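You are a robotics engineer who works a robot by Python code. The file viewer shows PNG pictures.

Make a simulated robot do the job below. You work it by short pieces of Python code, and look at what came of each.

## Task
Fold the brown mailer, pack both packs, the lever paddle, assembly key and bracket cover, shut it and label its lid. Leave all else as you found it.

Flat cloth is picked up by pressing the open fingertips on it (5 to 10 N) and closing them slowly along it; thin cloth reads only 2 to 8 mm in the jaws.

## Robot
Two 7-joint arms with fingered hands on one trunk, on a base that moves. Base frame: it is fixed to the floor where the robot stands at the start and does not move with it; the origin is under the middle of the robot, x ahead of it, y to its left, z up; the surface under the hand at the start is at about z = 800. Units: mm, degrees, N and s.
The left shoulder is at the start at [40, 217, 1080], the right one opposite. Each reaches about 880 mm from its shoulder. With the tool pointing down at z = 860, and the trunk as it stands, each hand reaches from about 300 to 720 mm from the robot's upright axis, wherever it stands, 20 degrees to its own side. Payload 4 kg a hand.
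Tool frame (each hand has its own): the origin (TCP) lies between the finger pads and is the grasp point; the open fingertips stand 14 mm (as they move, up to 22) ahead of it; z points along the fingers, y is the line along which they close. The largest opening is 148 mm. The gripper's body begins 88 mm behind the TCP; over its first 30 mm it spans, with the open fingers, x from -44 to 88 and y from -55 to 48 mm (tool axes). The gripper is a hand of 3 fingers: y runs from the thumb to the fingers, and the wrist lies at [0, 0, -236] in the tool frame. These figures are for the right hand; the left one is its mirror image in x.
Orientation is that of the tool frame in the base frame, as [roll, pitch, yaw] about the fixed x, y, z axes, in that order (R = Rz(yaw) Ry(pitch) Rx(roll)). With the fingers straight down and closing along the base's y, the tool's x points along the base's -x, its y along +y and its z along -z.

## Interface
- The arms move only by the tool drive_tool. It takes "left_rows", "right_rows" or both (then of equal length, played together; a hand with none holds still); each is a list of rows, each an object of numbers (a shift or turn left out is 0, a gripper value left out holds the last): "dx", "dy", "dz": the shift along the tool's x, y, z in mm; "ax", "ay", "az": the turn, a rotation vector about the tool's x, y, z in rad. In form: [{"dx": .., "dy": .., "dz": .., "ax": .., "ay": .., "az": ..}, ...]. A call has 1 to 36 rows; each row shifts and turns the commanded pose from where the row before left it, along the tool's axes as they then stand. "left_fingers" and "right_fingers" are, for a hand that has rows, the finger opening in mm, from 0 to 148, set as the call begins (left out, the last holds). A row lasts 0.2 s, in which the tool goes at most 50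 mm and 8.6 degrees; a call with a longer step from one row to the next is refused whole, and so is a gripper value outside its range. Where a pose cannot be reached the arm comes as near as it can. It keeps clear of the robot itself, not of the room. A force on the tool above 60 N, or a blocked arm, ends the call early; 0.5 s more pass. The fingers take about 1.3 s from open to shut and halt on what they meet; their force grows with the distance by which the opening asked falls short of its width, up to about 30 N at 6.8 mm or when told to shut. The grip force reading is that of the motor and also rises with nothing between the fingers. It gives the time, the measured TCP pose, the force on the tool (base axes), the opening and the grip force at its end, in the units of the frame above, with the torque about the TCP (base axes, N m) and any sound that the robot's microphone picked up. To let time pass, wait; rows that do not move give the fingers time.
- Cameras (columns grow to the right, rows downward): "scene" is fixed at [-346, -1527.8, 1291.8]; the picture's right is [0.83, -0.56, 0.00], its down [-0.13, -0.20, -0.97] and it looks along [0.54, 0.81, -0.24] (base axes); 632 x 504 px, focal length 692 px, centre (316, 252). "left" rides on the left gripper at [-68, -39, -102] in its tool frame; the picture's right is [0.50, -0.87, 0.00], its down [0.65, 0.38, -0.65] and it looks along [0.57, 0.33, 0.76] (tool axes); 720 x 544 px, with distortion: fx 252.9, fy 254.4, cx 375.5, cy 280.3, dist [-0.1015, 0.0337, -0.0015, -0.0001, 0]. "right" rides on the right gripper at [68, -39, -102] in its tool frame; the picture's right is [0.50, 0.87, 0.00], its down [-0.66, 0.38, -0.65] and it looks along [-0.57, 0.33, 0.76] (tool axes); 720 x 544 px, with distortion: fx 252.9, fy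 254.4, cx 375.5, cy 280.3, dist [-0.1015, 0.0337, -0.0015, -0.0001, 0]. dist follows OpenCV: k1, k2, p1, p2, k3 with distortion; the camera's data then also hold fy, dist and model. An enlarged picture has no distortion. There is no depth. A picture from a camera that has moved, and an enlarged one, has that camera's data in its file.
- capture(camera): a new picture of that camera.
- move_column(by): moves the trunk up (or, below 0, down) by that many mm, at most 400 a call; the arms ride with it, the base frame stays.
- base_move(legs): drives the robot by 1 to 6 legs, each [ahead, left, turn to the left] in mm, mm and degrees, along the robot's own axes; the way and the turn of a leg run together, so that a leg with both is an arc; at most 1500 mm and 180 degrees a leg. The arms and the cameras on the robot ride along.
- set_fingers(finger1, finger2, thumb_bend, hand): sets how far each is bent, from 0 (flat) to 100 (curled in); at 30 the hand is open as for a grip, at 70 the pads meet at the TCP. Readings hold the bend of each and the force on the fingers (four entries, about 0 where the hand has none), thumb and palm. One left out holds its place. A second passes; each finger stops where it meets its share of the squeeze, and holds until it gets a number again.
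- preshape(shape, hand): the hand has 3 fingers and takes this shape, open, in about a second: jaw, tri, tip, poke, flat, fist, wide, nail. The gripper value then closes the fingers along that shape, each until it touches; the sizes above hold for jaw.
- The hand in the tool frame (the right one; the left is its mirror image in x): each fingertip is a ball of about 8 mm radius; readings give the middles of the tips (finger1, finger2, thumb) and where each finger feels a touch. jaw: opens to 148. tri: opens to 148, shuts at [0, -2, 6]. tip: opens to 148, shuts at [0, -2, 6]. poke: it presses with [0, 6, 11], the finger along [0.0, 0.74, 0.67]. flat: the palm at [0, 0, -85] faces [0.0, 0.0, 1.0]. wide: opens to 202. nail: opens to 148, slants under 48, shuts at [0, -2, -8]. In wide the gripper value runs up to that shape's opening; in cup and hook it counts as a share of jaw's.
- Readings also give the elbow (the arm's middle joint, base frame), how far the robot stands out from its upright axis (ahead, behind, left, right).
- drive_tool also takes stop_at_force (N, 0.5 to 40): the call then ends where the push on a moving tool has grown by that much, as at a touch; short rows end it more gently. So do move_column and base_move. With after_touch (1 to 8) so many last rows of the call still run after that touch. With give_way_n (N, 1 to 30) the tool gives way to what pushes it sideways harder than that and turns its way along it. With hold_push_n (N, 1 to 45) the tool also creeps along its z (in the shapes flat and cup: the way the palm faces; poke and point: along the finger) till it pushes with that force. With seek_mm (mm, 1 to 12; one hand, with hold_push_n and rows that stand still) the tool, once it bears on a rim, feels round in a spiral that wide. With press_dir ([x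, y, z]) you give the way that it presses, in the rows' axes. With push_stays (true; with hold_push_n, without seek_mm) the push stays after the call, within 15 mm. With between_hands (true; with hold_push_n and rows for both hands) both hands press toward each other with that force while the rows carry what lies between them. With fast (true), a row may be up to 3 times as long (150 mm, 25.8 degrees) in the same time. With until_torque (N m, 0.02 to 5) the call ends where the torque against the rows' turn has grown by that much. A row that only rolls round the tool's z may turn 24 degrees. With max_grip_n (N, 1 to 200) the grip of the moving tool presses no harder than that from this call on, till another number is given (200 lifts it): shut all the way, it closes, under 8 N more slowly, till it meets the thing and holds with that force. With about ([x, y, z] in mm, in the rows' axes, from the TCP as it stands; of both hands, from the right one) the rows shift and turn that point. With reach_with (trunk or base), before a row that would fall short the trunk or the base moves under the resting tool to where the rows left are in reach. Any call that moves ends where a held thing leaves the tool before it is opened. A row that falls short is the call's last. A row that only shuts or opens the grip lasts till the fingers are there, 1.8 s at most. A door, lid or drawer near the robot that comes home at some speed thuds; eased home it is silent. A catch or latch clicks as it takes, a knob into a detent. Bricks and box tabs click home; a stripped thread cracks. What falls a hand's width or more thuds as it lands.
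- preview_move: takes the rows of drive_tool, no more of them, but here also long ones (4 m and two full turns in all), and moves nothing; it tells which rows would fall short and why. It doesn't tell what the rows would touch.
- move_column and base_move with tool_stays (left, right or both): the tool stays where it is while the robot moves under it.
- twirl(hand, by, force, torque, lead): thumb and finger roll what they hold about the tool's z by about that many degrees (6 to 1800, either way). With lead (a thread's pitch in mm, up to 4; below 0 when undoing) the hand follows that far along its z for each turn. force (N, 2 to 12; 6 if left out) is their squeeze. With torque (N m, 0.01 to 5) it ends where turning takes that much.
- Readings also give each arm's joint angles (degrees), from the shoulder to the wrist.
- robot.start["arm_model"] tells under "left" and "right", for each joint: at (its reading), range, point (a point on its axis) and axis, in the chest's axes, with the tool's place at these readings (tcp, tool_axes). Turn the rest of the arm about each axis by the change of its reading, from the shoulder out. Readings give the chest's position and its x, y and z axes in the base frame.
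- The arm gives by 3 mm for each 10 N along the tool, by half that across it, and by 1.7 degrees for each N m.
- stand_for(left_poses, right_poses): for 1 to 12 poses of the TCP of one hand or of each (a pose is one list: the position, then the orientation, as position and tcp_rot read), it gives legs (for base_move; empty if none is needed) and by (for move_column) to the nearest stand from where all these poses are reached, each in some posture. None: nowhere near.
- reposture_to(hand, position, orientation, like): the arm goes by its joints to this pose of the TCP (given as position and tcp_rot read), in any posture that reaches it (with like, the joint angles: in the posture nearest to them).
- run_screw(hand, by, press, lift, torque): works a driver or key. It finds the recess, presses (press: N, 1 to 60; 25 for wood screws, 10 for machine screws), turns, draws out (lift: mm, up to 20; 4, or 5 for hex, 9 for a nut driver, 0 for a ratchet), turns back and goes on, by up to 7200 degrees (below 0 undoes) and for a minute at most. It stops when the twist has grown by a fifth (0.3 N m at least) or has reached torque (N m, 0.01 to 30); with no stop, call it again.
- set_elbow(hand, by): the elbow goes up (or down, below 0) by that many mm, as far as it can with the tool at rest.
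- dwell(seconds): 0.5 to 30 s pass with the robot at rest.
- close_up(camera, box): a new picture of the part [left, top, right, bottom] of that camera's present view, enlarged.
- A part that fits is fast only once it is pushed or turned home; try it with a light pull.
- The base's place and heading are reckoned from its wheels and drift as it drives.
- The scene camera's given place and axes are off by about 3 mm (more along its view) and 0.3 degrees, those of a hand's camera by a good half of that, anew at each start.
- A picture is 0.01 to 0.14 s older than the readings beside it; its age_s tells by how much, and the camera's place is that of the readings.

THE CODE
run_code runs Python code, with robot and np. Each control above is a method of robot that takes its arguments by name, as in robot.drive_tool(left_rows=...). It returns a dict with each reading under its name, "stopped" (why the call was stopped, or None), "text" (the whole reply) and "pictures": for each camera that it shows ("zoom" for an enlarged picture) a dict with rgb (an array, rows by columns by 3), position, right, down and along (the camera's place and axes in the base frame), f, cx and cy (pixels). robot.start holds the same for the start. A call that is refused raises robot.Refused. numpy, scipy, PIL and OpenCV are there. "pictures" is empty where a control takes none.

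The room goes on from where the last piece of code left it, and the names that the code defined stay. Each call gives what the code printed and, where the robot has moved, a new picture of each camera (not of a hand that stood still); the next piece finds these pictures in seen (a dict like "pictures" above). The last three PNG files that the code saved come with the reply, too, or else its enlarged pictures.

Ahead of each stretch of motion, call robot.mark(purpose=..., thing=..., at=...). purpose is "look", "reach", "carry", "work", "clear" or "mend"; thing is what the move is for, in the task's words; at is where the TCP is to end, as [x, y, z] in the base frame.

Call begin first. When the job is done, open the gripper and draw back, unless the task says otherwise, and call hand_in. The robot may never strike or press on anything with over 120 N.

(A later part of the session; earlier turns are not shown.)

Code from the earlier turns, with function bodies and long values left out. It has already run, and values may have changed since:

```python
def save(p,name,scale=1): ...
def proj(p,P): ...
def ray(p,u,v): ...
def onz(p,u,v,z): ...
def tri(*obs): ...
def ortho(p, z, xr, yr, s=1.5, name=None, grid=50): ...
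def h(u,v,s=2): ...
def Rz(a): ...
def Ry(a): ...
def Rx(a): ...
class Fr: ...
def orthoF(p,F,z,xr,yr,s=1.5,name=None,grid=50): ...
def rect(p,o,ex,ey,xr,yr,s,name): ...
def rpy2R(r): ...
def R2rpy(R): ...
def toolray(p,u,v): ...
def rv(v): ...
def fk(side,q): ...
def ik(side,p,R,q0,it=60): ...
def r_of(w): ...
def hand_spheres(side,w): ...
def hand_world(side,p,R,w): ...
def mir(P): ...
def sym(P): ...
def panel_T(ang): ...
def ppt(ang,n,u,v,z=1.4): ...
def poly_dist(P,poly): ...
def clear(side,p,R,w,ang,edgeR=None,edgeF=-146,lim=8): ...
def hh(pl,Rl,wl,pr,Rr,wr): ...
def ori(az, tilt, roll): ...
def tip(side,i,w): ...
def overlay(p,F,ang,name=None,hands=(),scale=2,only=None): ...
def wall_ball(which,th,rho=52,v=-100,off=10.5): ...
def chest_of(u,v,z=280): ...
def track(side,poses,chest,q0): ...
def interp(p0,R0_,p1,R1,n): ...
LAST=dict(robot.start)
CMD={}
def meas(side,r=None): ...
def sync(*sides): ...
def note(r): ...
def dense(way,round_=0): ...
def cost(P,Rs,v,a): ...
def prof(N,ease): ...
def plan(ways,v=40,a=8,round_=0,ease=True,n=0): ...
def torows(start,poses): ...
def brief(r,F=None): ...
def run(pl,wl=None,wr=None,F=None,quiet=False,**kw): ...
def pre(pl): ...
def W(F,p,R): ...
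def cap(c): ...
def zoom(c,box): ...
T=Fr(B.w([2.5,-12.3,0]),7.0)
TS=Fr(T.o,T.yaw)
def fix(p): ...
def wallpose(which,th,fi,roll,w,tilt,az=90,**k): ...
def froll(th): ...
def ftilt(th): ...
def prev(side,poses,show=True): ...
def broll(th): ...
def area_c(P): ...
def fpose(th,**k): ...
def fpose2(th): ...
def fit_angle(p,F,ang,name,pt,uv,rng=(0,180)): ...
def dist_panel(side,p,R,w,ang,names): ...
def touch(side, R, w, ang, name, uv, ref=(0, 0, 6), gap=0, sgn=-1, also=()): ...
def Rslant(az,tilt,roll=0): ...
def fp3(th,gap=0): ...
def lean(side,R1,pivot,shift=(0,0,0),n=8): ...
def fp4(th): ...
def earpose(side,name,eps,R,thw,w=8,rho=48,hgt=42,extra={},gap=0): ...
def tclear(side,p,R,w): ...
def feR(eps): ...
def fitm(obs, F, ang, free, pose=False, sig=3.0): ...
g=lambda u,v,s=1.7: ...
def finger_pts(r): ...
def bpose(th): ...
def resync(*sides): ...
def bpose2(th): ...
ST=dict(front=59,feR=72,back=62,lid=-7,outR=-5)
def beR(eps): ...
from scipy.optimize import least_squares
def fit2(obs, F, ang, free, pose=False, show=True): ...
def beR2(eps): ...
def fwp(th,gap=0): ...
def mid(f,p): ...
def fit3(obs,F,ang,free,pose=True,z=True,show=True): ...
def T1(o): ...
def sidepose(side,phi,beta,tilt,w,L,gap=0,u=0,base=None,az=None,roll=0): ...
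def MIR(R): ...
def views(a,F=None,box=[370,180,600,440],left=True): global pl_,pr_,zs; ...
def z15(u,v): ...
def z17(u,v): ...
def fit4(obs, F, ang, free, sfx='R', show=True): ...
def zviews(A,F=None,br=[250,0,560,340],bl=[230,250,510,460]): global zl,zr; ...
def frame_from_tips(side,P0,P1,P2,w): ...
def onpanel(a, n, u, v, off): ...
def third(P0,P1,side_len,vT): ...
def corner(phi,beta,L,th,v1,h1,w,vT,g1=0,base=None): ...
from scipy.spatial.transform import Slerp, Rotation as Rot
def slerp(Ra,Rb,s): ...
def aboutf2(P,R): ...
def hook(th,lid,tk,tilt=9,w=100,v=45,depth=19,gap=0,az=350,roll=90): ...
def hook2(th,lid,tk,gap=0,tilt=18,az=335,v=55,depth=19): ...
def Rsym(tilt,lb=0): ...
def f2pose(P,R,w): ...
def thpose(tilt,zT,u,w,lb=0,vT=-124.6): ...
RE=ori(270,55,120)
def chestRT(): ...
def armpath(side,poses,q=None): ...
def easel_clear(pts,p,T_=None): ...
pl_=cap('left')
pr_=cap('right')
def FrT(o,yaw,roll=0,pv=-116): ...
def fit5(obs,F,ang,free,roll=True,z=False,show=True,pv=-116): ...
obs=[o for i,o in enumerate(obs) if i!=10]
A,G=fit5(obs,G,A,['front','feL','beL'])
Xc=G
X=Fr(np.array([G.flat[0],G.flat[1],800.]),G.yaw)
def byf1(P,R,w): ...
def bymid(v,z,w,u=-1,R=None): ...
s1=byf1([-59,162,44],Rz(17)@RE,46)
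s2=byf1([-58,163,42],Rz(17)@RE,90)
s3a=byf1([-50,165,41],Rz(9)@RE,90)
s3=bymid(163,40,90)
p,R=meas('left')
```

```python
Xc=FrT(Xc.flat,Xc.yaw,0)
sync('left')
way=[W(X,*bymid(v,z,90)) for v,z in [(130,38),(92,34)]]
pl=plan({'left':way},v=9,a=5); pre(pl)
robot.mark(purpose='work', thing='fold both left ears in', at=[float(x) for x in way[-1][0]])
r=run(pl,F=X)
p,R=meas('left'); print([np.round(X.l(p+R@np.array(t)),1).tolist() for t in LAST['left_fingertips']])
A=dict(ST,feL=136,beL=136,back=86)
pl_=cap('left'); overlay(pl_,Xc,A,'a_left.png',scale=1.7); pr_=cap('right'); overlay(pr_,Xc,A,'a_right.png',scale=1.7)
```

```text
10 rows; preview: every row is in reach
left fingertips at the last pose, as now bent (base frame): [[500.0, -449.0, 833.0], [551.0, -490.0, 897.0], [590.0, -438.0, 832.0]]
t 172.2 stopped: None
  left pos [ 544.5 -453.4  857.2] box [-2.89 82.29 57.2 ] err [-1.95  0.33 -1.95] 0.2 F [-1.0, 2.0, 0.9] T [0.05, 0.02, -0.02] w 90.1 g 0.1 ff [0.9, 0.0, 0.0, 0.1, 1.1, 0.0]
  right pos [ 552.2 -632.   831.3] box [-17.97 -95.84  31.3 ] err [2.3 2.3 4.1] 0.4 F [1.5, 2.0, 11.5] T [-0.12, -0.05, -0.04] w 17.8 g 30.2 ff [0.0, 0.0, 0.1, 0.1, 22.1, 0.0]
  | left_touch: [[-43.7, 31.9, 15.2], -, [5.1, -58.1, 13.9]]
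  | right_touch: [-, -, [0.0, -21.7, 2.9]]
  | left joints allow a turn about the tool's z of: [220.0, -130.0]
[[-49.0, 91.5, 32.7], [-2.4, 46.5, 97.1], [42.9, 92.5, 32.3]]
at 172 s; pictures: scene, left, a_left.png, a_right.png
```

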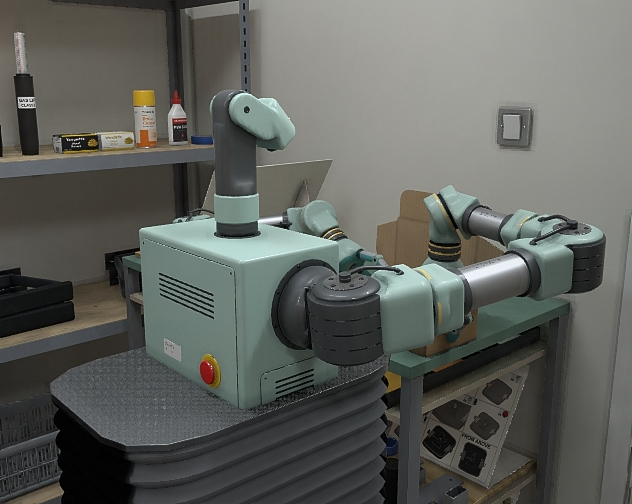

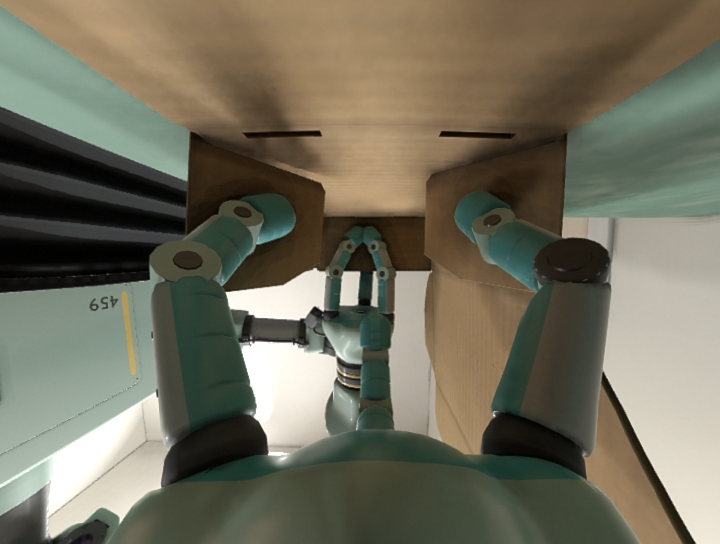

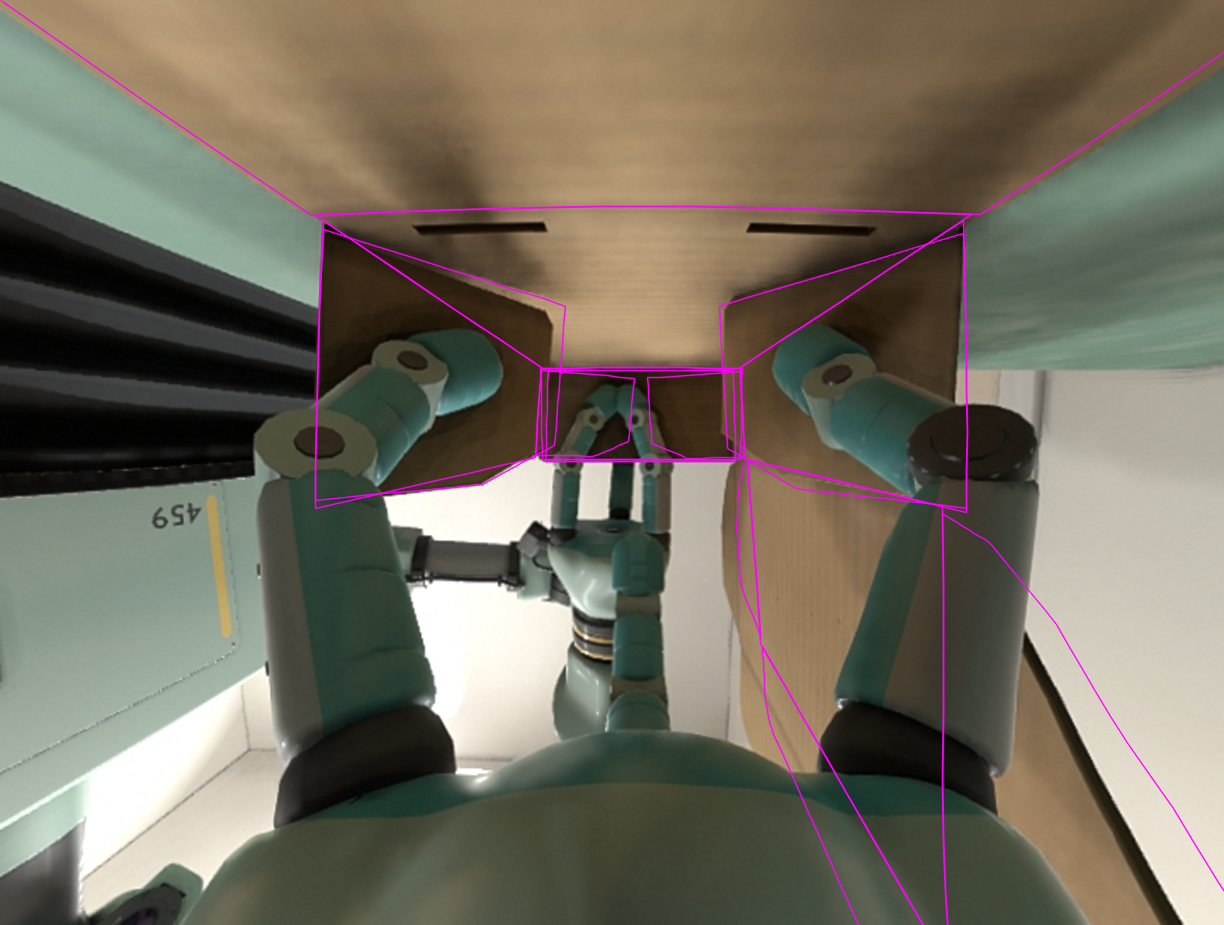

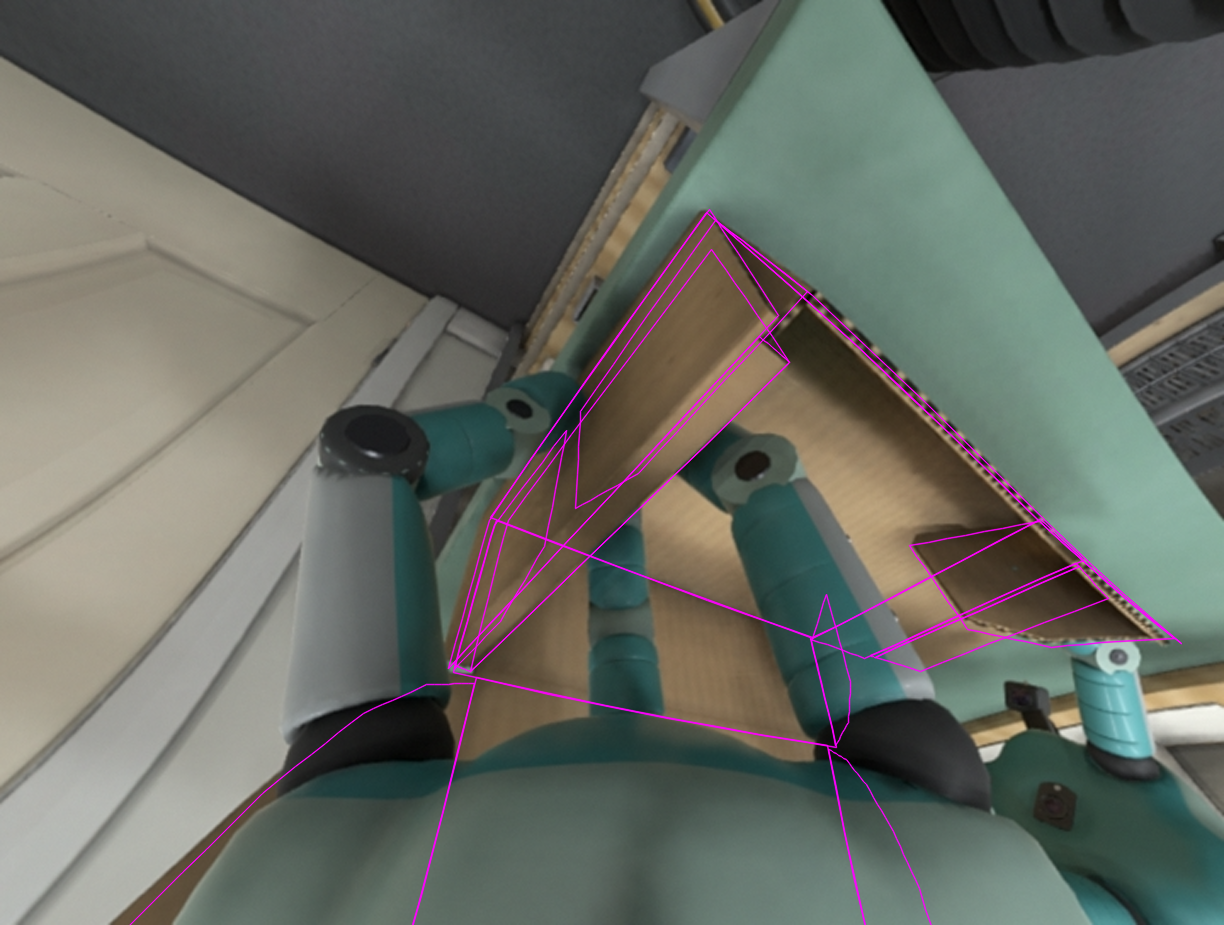

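```python
sync('left'); p,R=CMD['left']
pl=plan({'left':[(p+X.R@np.array([2,-7,0.]),R)]},n=3,ease=False)
robot.mark(purpose='work', thing='fold both left ears in', at=[float(x) for x in pl['left'][-1][0]])
r=run(pl,F=X)
p,R=meas('left'); print([np.round(X.l(p+R@np.array(t)),1).tolist() for t in LAST['left_fingertips']])
A=dict(ST,feL=143,beL=143,back=86)
pl_=cap('left'); overlay(pl_,Xc,A,'a_left.png',scale=1.7)
```

```text
t 173.2 stopped: None
  left pos [ 548.  -461.   856.8] box [-0.38 74.3  56.8 ] err [ 0.63 -0.91 -0.4 ] 0.0 F [0.5, 2.0, -0.6] T [0.03, 0.01, -0.02] w 90.3 g 0.0 ff [0.9, 0.1, 0.0, 0.0, 1.0, 0.1]
  right pos [ 552.2 -632.1  831.3] box [-17.99 -95.94  31.3 ] err [2.3 2.2 4.1] 0.4 F [1.9, 2.2, 12.1] T [-0.1, -0.03, -0.04] w 17.8 g 30.0 ff [0.0, 0.0, 0.0, 0.0, 22.1, 0.1]
  | left_touch: [[-50.1, 33.8, 8.0], -, [4.9, -57.6, 14.4]]
  | right_touch: [-, -, [-0.2, -21.0, 2.8]]
  | left joints allow a turn about the tool's z of: [220.0, -160.0]
[[-45.7, 84.1, 31.9], [0.1, 38.5, 96.7], [45.4, 84.5, 31.9]]
at 173 s; pictures: scene, left, a_left.png
```

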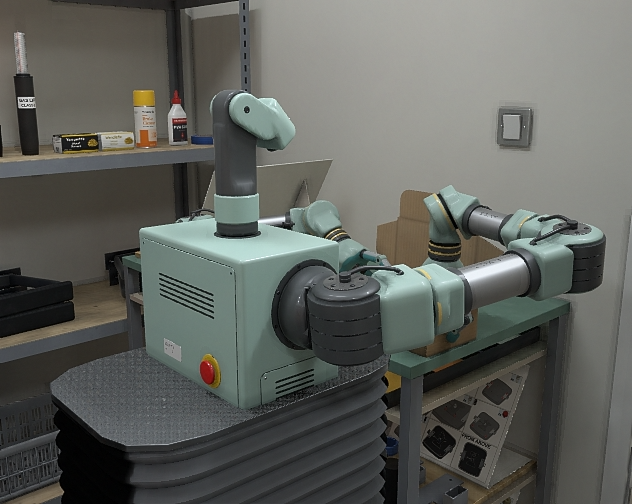

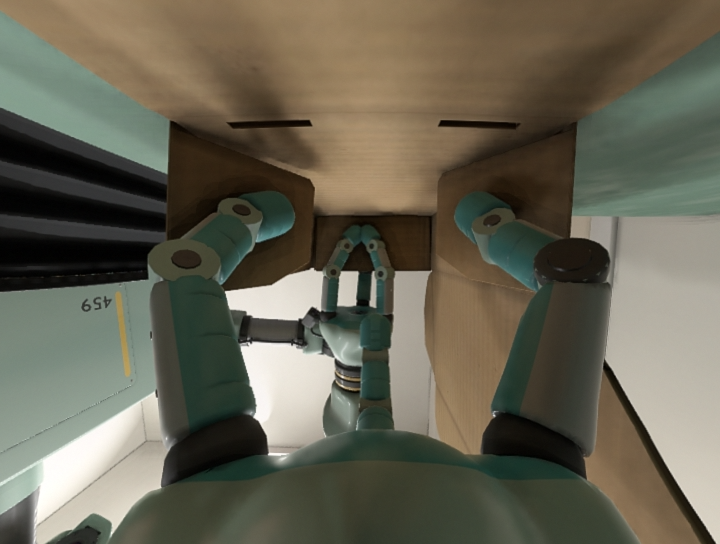

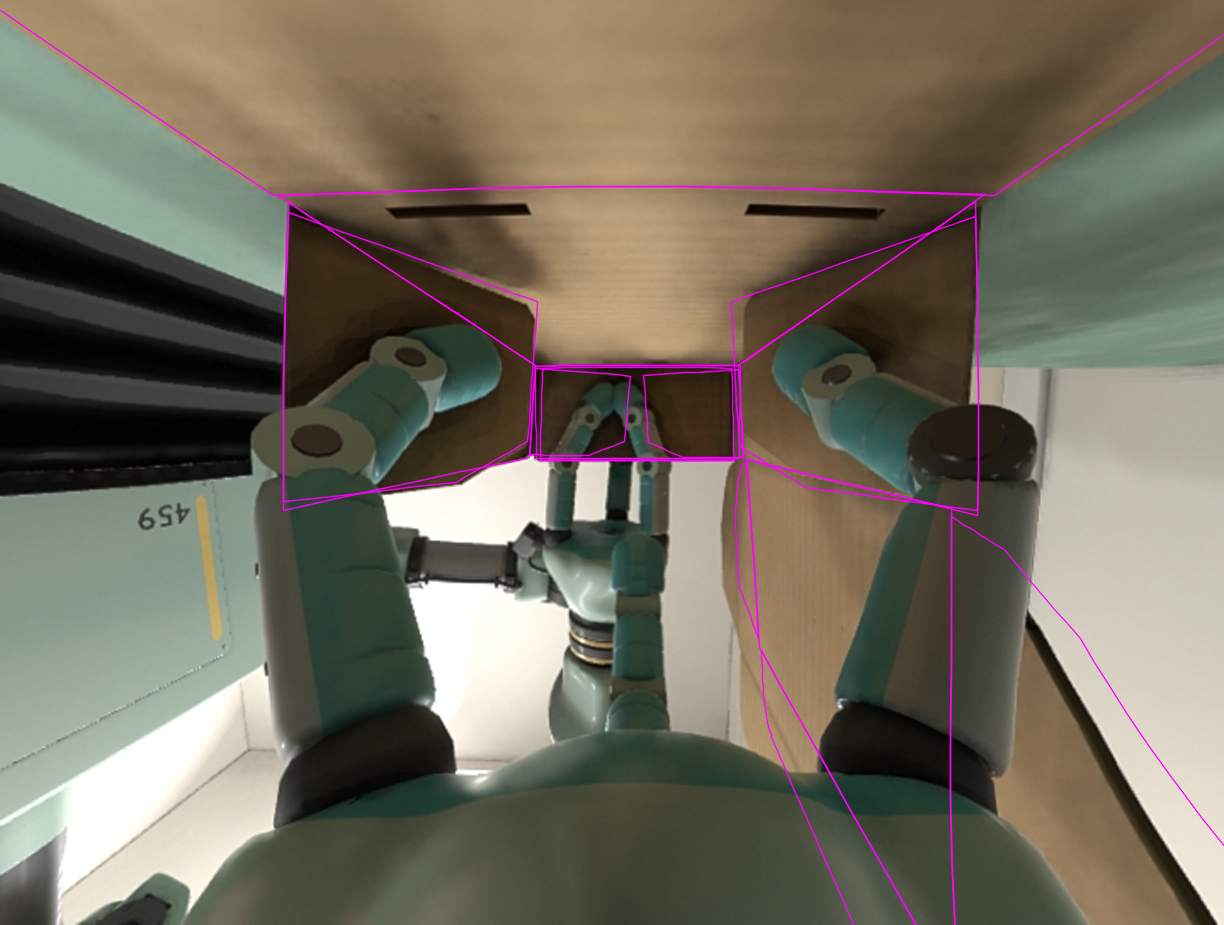

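```python
import inspect
ST['feL']=143; ST['beL']=143
views(ST,Xc,box=[330,150,610,440])
print({k:v for k,v in LAST.items() if k not in('text','pictures')})
print(X.o,X.yaw,T.o,T.yaw)
for s in ['left','right']:
    p,R=meas(s); print(s,X.l(p).round(1)); print((X.R.T@R).round(2)); print(X.l(CMD[s][0]).round(1))
```

```text
{'stopped': None, 'time_s': 173.2, 'left_position': [548.0, -461.0, 856.8], 'left_tcp_rot': [144.6, -45.1, -37.7], 'left_ft_force': [0.5, 2.0, -0.6], 'left_ft_torque': [0.03, 0.01, -0.02], 'left_grip_width': 90.3, 'left_grasp_force': 0.0, 'left_shape': 'wide', 'left_bend': [46.0, 46.0, 46.0], 'left_finger forces': [0.9, 0.1, 0.0, 0.0, 1.0, 0.1], 'left_fingertips': [[-45.1, 26.3, 6.4], [46.4, 26.1, 6.3], [0.1, -52.8, 5.9]], 'left_joint angles': [77.7, 57.1, -72.9, 106.1, -73.9, 69.1, 50.1], 'left_elbow': [294.4, -113.0, 961.6], 'right_position': [552.2, -632.1, 831.3], 'right_tcp_rot': [177.1, 2.0, -167.5], 'right_ft_force': [1.9, 2.2, 12.1], 'right_ft_torque': [-0.1, -0.03, -0.04], 'right_grip_width': 17.8, 'right_grasp_force': 30.0, 'right_shape': 'jaw', 'right_bend': [73.0, 72.0, 58.0], 'right_finger forces': [0.0, 0.0, 0.0, 0.0, 22.1, 0.1], 'right_fingertips': [[2.6, -6.6, 5.0], [-6.8, -7.0, 5.0], [-0.1, -26.2, 2.9]], 'right_joint angles': [97.3, 21.9, -86.2, 106.0, -119.4, 111.0, 132.9], 'right_elbow': [519.4, -925.5, 1044.4], 'trunk travel left (down, up)': [-168.0, 338.0], 'robot x, y, heading': [97.4, -648.4, 6.8], 'stands out': [546.0, 276.0, 584.0, 381.0], 'chest position': [101.4, -648.1, 997.5], 'chest axes': [[0.9926, 0.121, -0.0037], [-0.121, 0.9927, -0.0016], [0.0035, 0.002, 1.0]], 'arm_model': {'left': {'at': [111.62, 38.35, -97.54, 84.62, -114.97, 120.33, -84.85], 'range': [[-66.0, 170.0], [-23.0, 147.0], [-147.0, 147.0], [2.0, 144.0],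 [-164.0, 164.0], [-164.0, 164.0], [-172.0, 172.0]], 'point': [[34.9, 145.9, 1.1], [34.9, 216.1, 1.1], [114.6, 284.1, 33.2], [319.3, 419.3, 111.2], [400.2, 376.4, 131.6], [529.6, 241.1, 157.0], [530.1, 241.1, 102.0]], 'axis': [[0.0, -1.0, -0.0004], [-0.3729, -0.0004, 0.9279], [-0.7277, -0.6203, -0.2928], [0.2941, 0.1034, -0.9502], [-0.6851, 0.716, -0.1342], [0.0729, 0.8623, 0.5011], [-0.0087, -0.0003, 1.0]], 'slides': [False, False, False, False, False, False, False], 'tcp': [531.7, 241.2, -78.7], 'tool_axes': [[-1.0, -0.0005, -0.0087], [-0.0005, 1.0, 0.0003], [0.0087, 0.0003, -1.0]]}, 'right': {'at': [111.98, 29.13, -81.63, 102.31, -114.01, 130.49, 120.28], 'range': [[-66.0, 170.0], [-23.0, 147.0], [-147.0, 147.0], [2.0, 144.0], [-164.0, 164.0], [-164.0, 164.0], [-172.0, 172.0]], 'point': [[34.9, -146.9, 0.9], [34.9, -217.0, 0.9], [123.4, -270.4, 37.1], [341.9, -368.9, 131.2], [386.7, -293.4, 164.2], [426.2, -114.3, 209.5], [426.7, -114.2, 154.5]], 'axis': [[0.0, -1.0, -0.0004], [0.3787, 0.0004, -0.9255], [0.8085, -0.4869, 0.3306], [-0.4403, -0.1276, 0.8887], [0.2092, 0.948, 0.2397], [-0.4309, 0.7497, -0.5023], [0.0076, 0.0016, -1.0]], 'slides': [False, False, False, False, False, False, False], 'tcp': [428.0, -113.9, -26.1], 'tool_axes': [[-1.0, 0.0025, -0.0076], [0.0025, 1.0, 0.0016], [0.0076, 0.0016, -1.0]]}}, "left joints allow a turn about the tool's z of": [220.0, -160.0], 'right hand out of reach, approached as far as the arm can': "row 17 (row 17: the arm would meet the robot's body; short by 19.0 mm and 0.0 degrees)", "right joints allow a turn about the tool's z of": [70.0, -310.0], 'left_mean force': [-0.77, 0.73, -0.66], 'left_still pressing with': 18, 'left_touch': [[-50.1, 33.8, 8.0], None, [4.9, -57.6, 14.4]], 'right_mean force': [1.54, 1.16, 12.36], 'right_touch':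 [None, None, [-0.2, -21.0, 2.8]], 'stopped in row 4 (right hand)': "the force on the tool changed by as much as was asked; the commanded pose now lies on the row's line, as far along as the tool got", 'stopped in row 9 (left hand)': 'the held thing left the tool; the commanded pose is now the measured one', 'stopped in row 3 (left hand)': 'the held thing left the tool; the commanded pose is now the measured one', 'heard': 'click, click'}
[ 557.83 -534.65  800.  ] 7.309075126271889 [ 548.2 -377.   800. ] 7.0
left [-0.4 74.3 56.8]
[[ 0.5  -0.87 -0.  ]
 [-0.5  -0.29 -0.82]
 [ 0.71  0.41 -0.58]]
[-0.9 75.3 57.2]
right [-18.  -95.9  31.3]
[[-1.   -0.09  0.03]
 [-0.09  0.99  0.05]
 [-0.03  0.05 -1.  ]]
[-20.5 -97.8  27.2]
at 173 s; pictures: a_right.png, a_left.png, a_scene.png
```

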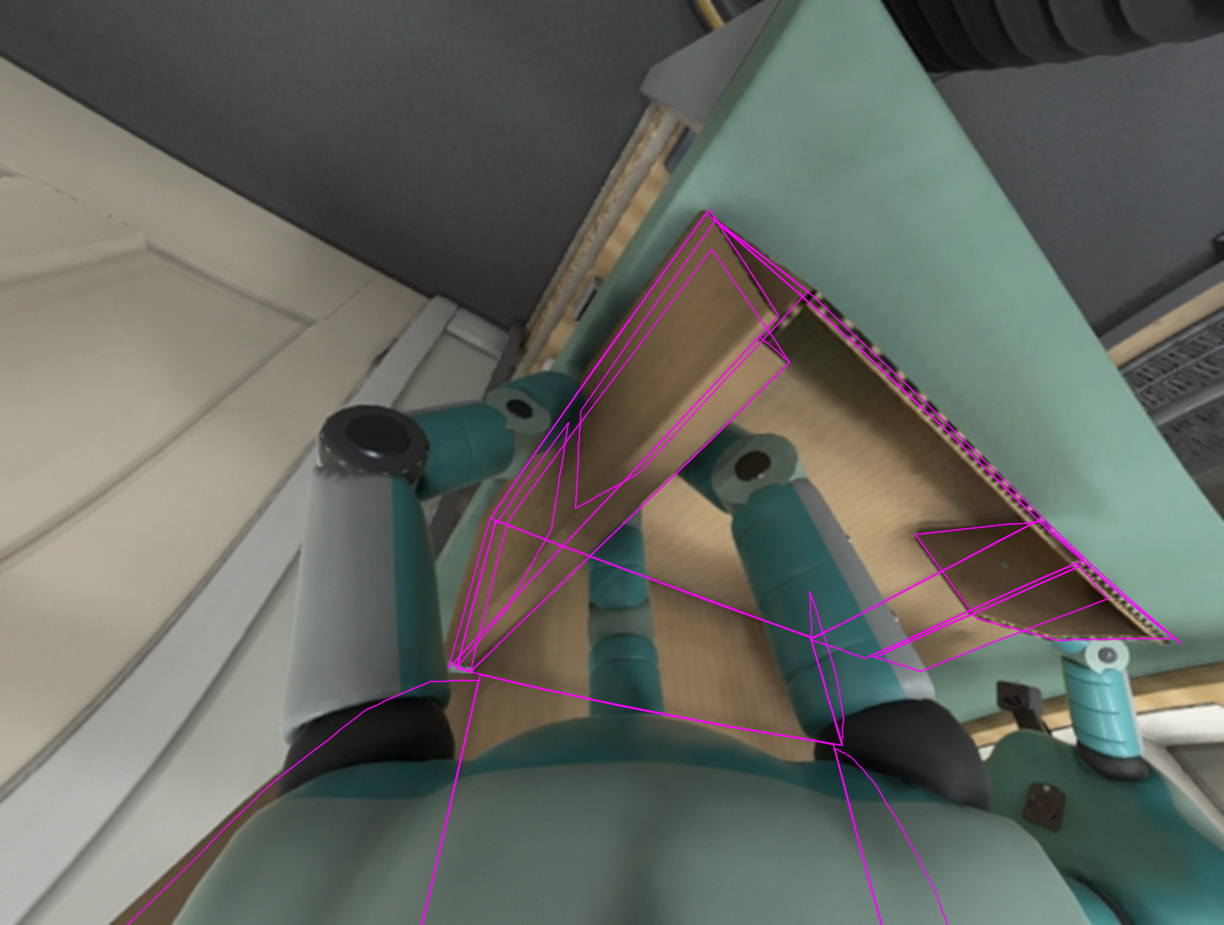

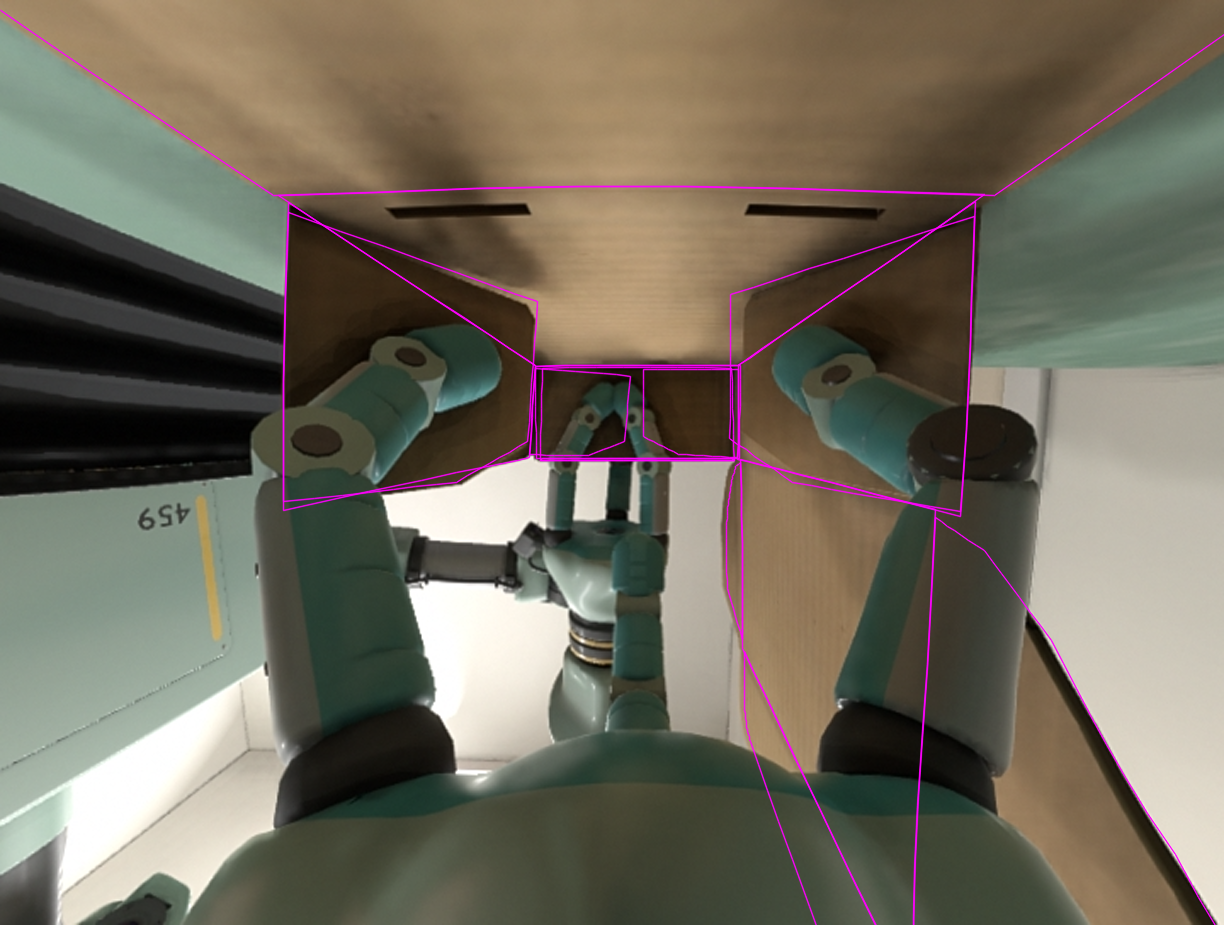

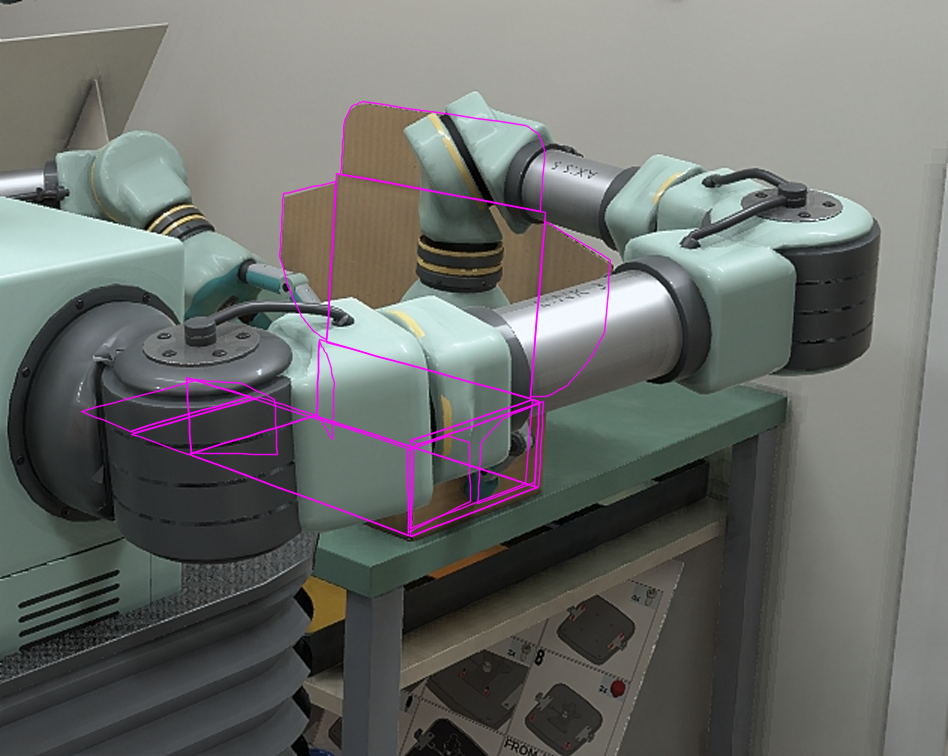

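```python
import dis
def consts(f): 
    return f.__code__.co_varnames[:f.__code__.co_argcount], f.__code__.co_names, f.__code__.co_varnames
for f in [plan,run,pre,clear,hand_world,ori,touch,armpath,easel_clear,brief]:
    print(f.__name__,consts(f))
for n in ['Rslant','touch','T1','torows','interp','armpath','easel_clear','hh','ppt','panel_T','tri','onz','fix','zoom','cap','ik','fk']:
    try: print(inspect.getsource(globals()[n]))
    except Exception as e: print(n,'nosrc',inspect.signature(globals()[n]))
print(ori(270,60,180).round(2)); print(MIR(Rslant(90,60,0)).round(2))
pl=plan({'left':[W(X,(0,174,57),ori(270,55,120)),W(X,(0,304,57),ori(270,55,180))],'right':[CMD['right'],(CMD['right'][0]+np.array([0,0,50.]),CMD['right'][1])]})
for a,b in zip(pl['left'],pl['right']): print(X.l(a[0]).round(0),X.l(b[0]).round(0))
```

```text
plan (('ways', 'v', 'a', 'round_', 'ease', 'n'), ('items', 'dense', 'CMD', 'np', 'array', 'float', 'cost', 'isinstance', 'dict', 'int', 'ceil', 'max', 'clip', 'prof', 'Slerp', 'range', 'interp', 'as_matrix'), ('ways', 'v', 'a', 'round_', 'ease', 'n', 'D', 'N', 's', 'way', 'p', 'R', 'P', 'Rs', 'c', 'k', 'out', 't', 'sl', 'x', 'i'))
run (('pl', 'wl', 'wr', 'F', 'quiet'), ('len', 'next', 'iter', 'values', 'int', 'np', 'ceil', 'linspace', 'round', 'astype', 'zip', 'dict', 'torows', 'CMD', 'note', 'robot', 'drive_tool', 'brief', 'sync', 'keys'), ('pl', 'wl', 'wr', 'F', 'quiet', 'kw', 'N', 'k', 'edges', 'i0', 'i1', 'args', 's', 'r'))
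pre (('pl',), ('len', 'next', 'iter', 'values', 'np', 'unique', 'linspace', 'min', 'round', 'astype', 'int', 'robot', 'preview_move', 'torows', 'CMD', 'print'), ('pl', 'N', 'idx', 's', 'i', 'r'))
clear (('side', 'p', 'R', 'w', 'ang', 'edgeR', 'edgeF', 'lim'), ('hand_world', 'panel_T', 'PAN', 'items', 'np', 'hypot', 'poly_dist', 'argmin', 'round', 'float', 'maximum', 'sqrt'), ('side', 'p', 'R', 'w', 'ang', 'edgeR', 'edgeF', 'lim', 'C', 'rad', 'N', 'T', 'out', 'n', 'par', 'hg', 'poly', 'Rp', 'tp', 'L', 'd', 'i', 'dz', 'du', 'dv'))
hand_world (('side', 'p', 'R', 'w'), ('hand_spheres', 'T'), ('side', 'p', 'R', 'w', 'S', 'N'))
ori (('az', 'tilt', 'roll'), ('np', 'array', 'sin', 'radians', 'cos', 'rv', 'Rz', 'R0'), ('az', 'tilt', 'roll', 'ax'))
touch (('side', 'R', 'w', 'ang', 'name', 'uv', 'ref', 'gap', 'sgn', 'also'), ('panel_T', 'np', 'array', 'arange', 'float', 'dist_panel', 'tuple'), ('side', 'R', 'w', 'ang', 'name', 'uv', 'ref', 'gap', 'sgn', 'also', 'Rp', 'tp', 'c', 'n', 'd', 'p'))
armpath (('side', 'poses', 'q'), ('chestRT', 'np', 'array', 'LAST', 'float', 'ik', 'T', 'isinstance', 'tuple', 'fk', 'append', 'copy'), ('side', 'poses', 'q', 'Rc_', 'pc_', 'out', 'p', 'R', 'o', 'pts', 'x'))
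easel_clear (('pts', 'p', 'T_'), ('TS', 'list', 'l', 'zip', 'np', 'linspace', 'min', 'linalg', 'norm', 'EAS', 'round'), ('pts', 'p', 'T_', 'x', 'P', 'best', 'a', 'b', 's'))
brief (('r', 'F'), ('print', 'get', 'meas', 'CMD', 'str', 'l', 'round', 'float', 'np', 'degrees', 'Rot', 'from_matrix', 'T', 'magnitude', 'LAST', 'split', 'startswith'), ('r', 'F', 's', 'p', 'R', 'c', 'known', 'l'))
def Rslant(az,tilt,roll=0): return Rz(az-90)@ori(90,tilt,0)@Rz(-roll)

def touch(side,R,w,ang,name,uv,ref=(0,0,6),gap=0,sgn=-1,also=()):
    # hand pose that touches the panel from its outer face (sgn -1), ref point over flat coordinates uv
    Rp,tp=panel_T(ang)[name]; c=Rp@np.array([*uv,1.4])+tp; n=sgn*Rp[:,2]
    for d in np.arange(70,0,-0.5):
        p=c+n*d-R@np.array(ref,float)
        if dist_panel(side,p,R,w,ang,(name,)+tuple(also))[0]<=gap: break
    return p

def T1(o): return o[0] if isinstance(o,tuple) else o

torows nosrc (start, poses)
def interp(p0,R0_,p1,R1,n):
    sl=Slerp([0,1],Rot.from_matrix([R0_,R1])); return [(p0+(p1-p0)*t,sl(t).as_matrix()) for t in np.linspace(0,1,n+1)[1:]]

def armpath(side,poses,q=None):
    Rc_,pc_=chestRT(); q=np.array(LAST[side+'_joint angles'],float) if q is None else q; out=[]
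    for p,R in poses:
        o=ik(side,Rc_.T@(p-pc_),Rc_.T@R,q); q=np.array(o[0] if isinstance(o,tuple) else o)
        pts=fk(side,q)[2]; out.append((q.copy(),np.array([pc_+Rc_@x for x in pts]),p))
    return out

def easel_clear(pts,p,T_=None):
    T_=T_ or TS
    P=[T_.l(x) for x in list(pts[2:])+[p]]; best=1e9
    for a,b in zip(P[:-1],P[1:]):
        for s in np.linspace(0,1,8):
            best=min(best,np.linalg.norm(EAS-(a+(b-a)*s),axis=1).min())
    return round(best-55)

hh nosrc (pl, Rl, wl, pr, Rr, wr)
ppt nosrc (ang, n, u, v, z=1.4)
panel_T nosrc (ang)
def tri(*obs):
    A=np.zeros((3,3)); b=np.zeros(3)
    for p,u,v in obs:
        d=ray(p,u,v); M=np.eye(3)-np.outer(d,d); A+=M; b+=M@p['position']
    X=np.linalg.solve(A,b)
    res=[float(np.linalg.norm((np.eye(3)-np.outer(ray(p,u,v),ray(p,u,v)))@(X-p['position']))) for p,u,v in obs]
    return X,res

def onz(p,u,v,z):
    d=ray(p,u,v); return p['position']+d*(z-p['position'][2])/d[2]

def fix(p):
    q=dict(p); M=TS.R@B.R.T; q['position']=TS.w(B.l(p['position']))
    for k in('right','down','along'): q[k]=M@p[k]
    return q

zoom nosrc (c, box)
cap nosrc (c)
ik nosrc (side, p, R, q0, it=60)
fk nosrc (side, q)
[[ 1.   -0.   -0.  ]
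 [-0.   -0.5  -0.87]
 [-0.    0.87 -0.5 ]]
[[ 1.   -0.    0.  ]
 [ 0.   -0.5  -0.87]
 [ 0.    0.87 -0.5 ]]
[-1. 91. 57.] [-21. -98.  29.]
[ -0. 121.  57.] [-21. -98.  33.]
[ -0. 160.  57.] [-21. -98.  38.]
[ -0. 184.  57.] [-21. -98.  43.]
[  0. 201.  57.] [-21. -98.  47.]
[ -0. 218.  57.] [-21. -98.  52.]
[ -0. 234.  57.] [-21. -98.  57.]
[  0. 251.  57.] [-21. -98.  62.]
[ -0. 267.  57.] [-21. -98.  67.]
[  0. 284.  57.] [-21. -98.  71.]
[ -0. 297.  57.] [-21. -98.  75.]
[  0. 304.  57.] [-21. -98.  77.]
at 173 s; pictures: none, as the robot has not moved
```

```python
from scipy.interpolate import PchipInterpolator
def tl(keys,N=None):
    # keys: {'side':[(t,p,R),...]} with t in rows; starts from CMD at t=0
    N=N or int(np.ceil(max(k[-1][0] for k in keys.values()))); out={}
    for s,ks in keys.items():
        ks=[(0,*CMD[s])]+list(ks)
        if ks[-1][0]<N: ks.append((N,*ks[-1][1:]))
        ts=np.array([k[0] for k in ks],float); P=np.array([k[1] for k in ks]); Rs=Rot.from_matrix([k[2] for k in ks])
        dv=np.array([(Rs[i].inv()*Rs[i+1]).magnitude() for i in range(len(ks)-1)])+1e-6; cs=np.r_[0,np.cumsum(dv)]
        tt=np.r_[-1,ts,N+1]
        fp=PchipInterpolator(tt,np.vstack([P[0],P,P[-1]])); fc=PchipInterpolator(tt,np.r_[0,cs,cs[-1]]); sl=Slerp(cs,Rs)
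        out[s]=[(fp(t),sl(np.clip(fc(t),0,cs[-1])).as_matrix()) for t in range(1,N+1)]
    return out
def steps(pl):
    for s,ps in pl.items():
        q=[CMD[s]]+ps
        print(s,len(ps),'max mm',round(max(np.linalg.norm(b[0]-a[0]) for a,b in zip(q,q[1:])),1),'max deg',round(max(np.degrees(Rot.from_matrix(a[1].T@b[1]).magnitude()) for a,b in zip(q,q[1:])),1))
A0=dict(ST); A0.update(feL=88,beL=88)
for tilt in (60,70,78):
    R=ori(270,tilt,180)
    for z in (30,40,50):
        print(tilt,z,clear('left',np.array([0,220.,z]),R,30,{},lim=99).get('table'),end=' | ')
        for v in (260,240,220,200,180,160):
            for ph in range(90,0,-1):
                a=dict(A0,outL=ph,spL=0,inL=0)
                d=dist_panel('left',np.array([0,v,z]),R,30,a,('outL','inL','spL'))
                if d[0]<=0: break
            print(v,ph,d[1:],end='; ')
        print()
for ph,be,ti,w,L in [(45,10,70,30,45),(55,15,70,30,42),(70,25,65,30,40),(82,40,60,30,40),(90,55,55,30,40),(90,70,45,40,40),(90,95,26,60,40)]:
    p,R,a=sidepose('left',ph,be,ti,w,L,base=A0); print(ph,be,ti,p.round(0),clear('left',p,R,w,a,lim=15))
```

```text
60 30 (-6.0, 'thp') | 260 19 ('inL', 'f1d'); 240 26 ('inL', 'f1m'); 220 33 ('inL', 'f1p'); 200 39 ('inL', 'f1p'); 180 45 ('inL', 'f1p'); 160 57 ('outL', 'f1d'); 
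60 40 (4.0, 'thp') | 260 22 ('inL', 'f1d'); 240 28 ('inL', 'f2m'); 220 36 ('inL', 'f2m'); 200 42 ('inL', 'f1p'); 180 49 ('inL', 'f1p'); 160 62 ('outL', 'f1d'); 
60 50 (14.0, 'thp') | 260 25 ('inL', 'f1d'); 240 31 ('inL', 'f1d'); 220 38 ('inL', 'f1m'); 200 45 ('inL', 'f1p'); 180 52 ('inL', 'f1d'); 160 66 ('outL', 'f1d'); 
70 30 (-11.2, 'thp') | 260 19 ('inL', 'f2d'); 240 24 ('inL', 'f1m'); 220 30 ('inL', 'f2m'); 200 35 ('inL', 'f2p'); 180 42 ('outL', 'f2d'); 160 57 ('outL', 'f2d'); 
70 40 (-6.2, 'thp') | 260 22 ('inL', 'f2d'); 240 27 ('inL', 'f1d'); 220 33 ('inL', 'f1m'); 200 39 ('inL', 'f2p'); 180 47 ('spL', 'f2d'); 160 62 ('outL', 'f2d'); 
70 50 (3.8, 'thp') | 260 25 ('inL', 'f1d'); 240 30 ('inL', 'f1d'); 220 36 ('inL', 'f1m'); 200 42 ('inL', 'f2d'); 180 52 ('inL', 'f2d'); 160 66 ('outL', 'f2d'); 
78 30 (-11.5, 'thp') | 260 19 ('inL', 'f1d'); 240 22 ('inL', 'f1d'); 220 28 ('inL', 'f1m'); 200 32 ('inL', 'f1p'); 180 42 ('outL', 'f1d'); 160 56 ('outL', 'f1d'); 
78 40 (-11.0, 'thp') | 260 22 ('inL', 'f1d'); 240 26 ('inL', 'f1d'); 220 31 ('inL', 'f1d'); 200 38 ('inL', 'f1d'); 180 47 ('spL', 'f1d'); 160 61 ('outL', 'f1d'); 
78 50 (-3.6, 'thp') | 260 25 ('inL', 'f1d'); 240 30 ('inL', 'f1d'); 220 35 ('inL', 'f1d'); 200 42 ('inL', 'f1d'); 180 52 ('inL', 'f1d'); 160 65 ('spL', 'f1d'); 
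45 10 70 [  0. 210.  77.] {'inL': (-0.4, 'f1d')}
55 15 70 [  0. 189.  91.] {'inL': (-0.4, 'f1d')}
70 25 65 [  0. 155. 104.] {'spL': (12.7, 'thd'), 'inL': (-0.4, 'f1d')}
82 40 60 [  0. 122. 108.] {'outL': (7.0, 'thd'), 'spL': (1.4, 'thd'), 'inL': (-0.1, 'thd')}
90 55 55 [ -0. 103. 109.] {'outL': (8.7, 'thd'), 'spL': (2.5, 'thd'), 'inL': (-0.2, 'thd')}
90 70 45 [ -0.  97. 108.] {'outL': (5.5, 'thd'), 'spL': (0.1, 'thd'), 'inL': (-0.1, 'thd')}
90 95 26 [ -0.  87. 100.] {'lid': (14.3, 'f2p'), 'feL': (14.2, 'thd'), 'outL': (-0.3, 'thd'), 'spL': (-0.7, 'thd'), 'inL': (-0.0, 'thd')}
at 173 s; pictures: none, as the robot has not moved
```

```python
RE=X.R.T@CMD['left'][1]
pR0,RR0=X.l(CMD['right'][0]),X.R.T@CMD['right'][1]
def rtilt(a,p0=pR0,R0_=RR0,pv=np.array([0,-116.5,0])):
    M=Rx(a); return W(X,pv+M@(p0-pv),M@R0_)
print(Rx(15).round(2))
pl=tl({'left':[(3,*W(X,(0,120,61),RE)),(6,*W(X,(0,205,64),ori(270,57,148))),(11,*W(X,(0,292,54),ori(270,60,180)))],
       'right':[(7,*rtilt(0)),(9,*rtilt(4)),(11,*rtilt(10)),(14,*rtilt(15))]})
steps(pl); pre(pl)
for i,((p,R),(q,pts,_)) in enumerate(zip(pl['left'],armpath('left',pl['left']))):
    a=np.degrees(Rot.from_matrix(pl['right'][i][1]@CMD['right'][1].T).magnitude())
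    G=FrT(X.o,X.yaw,a)
    print(i,X.l(p).round(0),round(a,1),q.round(0),easel_clear(pts,p),clear('left',G.l(p),G.R.T@R,30,A0,lim=12),tclear('left',p,R,30))
for (q,pts,p) in armpath('right',pl['right'])[::3]: print(q.round(0),X.l(p).round(0))
```

```text
[[ 1.    0.    0.  ]
 [ 0.    0.97 -0.26]
 [ 0.    0.26  0.97]]
left 14 max mm 31.7 max deg 11.8
right 14 max mm 1.8 max deg 3.1
14 rows; preview: every row is in reach
left fingertips at the last pose, as now bent (base frame): [[479.0, -270.0, 874.0], [570.0, -258.0, 874.0], [519.0, -225.0, 806.0]]
right fingertips at the last pose, as now bent (base frame): [[550.0, -647.0, 825.0], [559.0, -646.0, 825.0], [557.0, -665.0, 821.0]]
0 [-1. 83. 58.] 0.0 [ 77.  58. -73. 105. -73.  70.  48.] 153 {'feL': (-8.6, 'f1m'), 'beL': (-8.6, 'thm')} None
1 [ -0. 100.  60.] 0.0 [ 77.  59. -73. 104. -72.  72.  45.] 151 {'feL': (-10.2, 'f1d'), 'beL': (-10.2, 'thd')} None
2 [  0. 120.  61.] 0.0 [ 77.  61. -72. 102. -71.  75.  41.] 149 {'feL': (-2.2, 'f1d'), 'beL': (-2.1, 'thd')} None
3 [  0. 146.  62.] 0.0 [ 77.  63. -73.  99. -70.  79.  41.] 146 {} None
4 [  0. 178.  63.] 0.0 [ 78.  66. -74.  96. -68.  83.  46.] 143 {} None
5 [ -0. 205.  64.] 0.0 [ 78.  68. -75.  92. -66.  87.  50.] 130 {} None
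6 [  0. 228.  63.] 0.0 [ 78.  69. -76.  88. -66.  91.  53.] 115 {} None
7 [ -0. 251.  60.] 1.4 [ 79.  70. -77.  84. -65.  95.  56.] 97 {} None
8 [  0. 272.  58.] 4.0 [ 79.  70. -78.  80. -65.  99.  58.] 80 {'table': (-8.7, 'thp')} None
9 [ -0. 286.  55.] 7.1 [ 79.  70. -79.  77. -66. 101.  60.] 66 {'table': (-11.7, 'thp')} None
10 [ -0. 292.  54.] 10.0 [ 79.  70. -79.  76. -66. 102.  61.] 60 {'table': (-20.0, 'cam')} None
11 [ -0. 292.  54.] 12.3 [ 79.  70. -79.  76. -66. 102.  61.] 60 {'table': (-27.2, 'wrist')} None
12 [ -0. 292.  54.] 14.2 [ 79.  70. -79.  76. -66. 102.  61.] 60 {'table': (-42.0, 'wrist')} None
13 [ -0. 292.  54.] 15.0 [ 79.  70. -79.  76. -66. 102.  61.] 60 {'table': (-47.4, 'wrist')} None
[  96.   22.  -86.  106. -120.  110.  133.] [-21. -98.  27.]
[  96.   22.  -86.  106. -120.  110.  133.] [-21. -98.  27.]
[  96.   22.  -86.  106. -120.  110.  133.] [-21. -98.  27.]
[  93.   27.  -82.  108. -118.  106.  133.] [ -21. -101.   29.]
[  89.   31.  -77.  110. -116.  101.  133.] [ -21. -105.   31.]
at 173 s; pictures: scene
```

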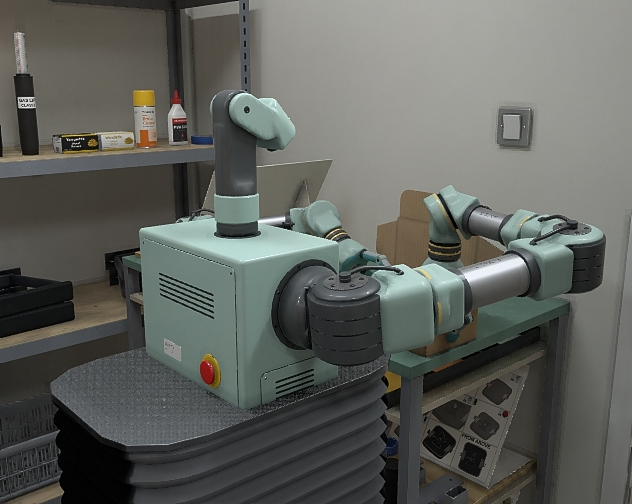

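```python
robot.mark(purpose='work',thing='brown mailer',at=list(X.w((0,67,57))))
r=run(tl({'left':[(2,*W(X,(0,67,57),RE))]}),F=X)
pl=tl({'left':[(3,*W(X,(0,115,61),ori(270,55.5,126))),(7,*W(X,(0,215,64),ori(270,58,155))),(12,*W(X,(0,290,54),ori(270,60,180)))],
       'right':[(8,*rtilt(0)),(10,*rtilt(4)),(12,*rtilt(10)),(15,*rtilt(15))]})
steps(pl)
robot.mark(purpose='reach',thing='brown mailer',at=list(X.w((0,290,54))))
r=run(pl,wl=30,F=X)
ST.update(feL=88,beL=88)
G=FrT(Xc.o,Xc.yaw,15)
views(ST,G,box=[330,150,610,440])
```

```text
t 174.0 stopped: None
  left pos [ 551.  -468.7  857.3] box [ 1.61 66.28 57.3 ] err [ 1.69 -0.51  0.3 ] 0.1 F [-0.2, 1.5, -0.2] T [0.03, 0.01, 0.0] w 90.4 g 0.1 ff [0.8, 0.0, 0.1, 0.1, 0.7, 0.0]
  right pos [ 552.1 -632.1  831.3] box [-18.09 -95.93  31.3 ] err [2.2 2.2 4.1] 0.4 F [0.8, 1.5, 10.9] T [-0.08, -0.07, -0.01] w 17.8 g 30.5 ff [0.0, 0.0, 0.0, 0.0, 22.2, 0.0]
  | left_touch: [[-50.0, 34.1, 9.3], -, [5.5, -57.9, 14.3]]
  | right_touch: [-, -, [-0.1, -21.4, 2.8]]
  | left joints allow a turn about the tool's z of: [220.0, -160.0]
left 15 max mm 27.3 max deg 8.7
right 15 max mm 1.8 max deg 3.1
Traceback (most recent call last):
  File "code126", line 7, in <module>
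    r=run(pl,wl=30,F=X)
Refused: row 6 steps farther than a row can; nothing moved
at 174 s; pictures: scene, left
```

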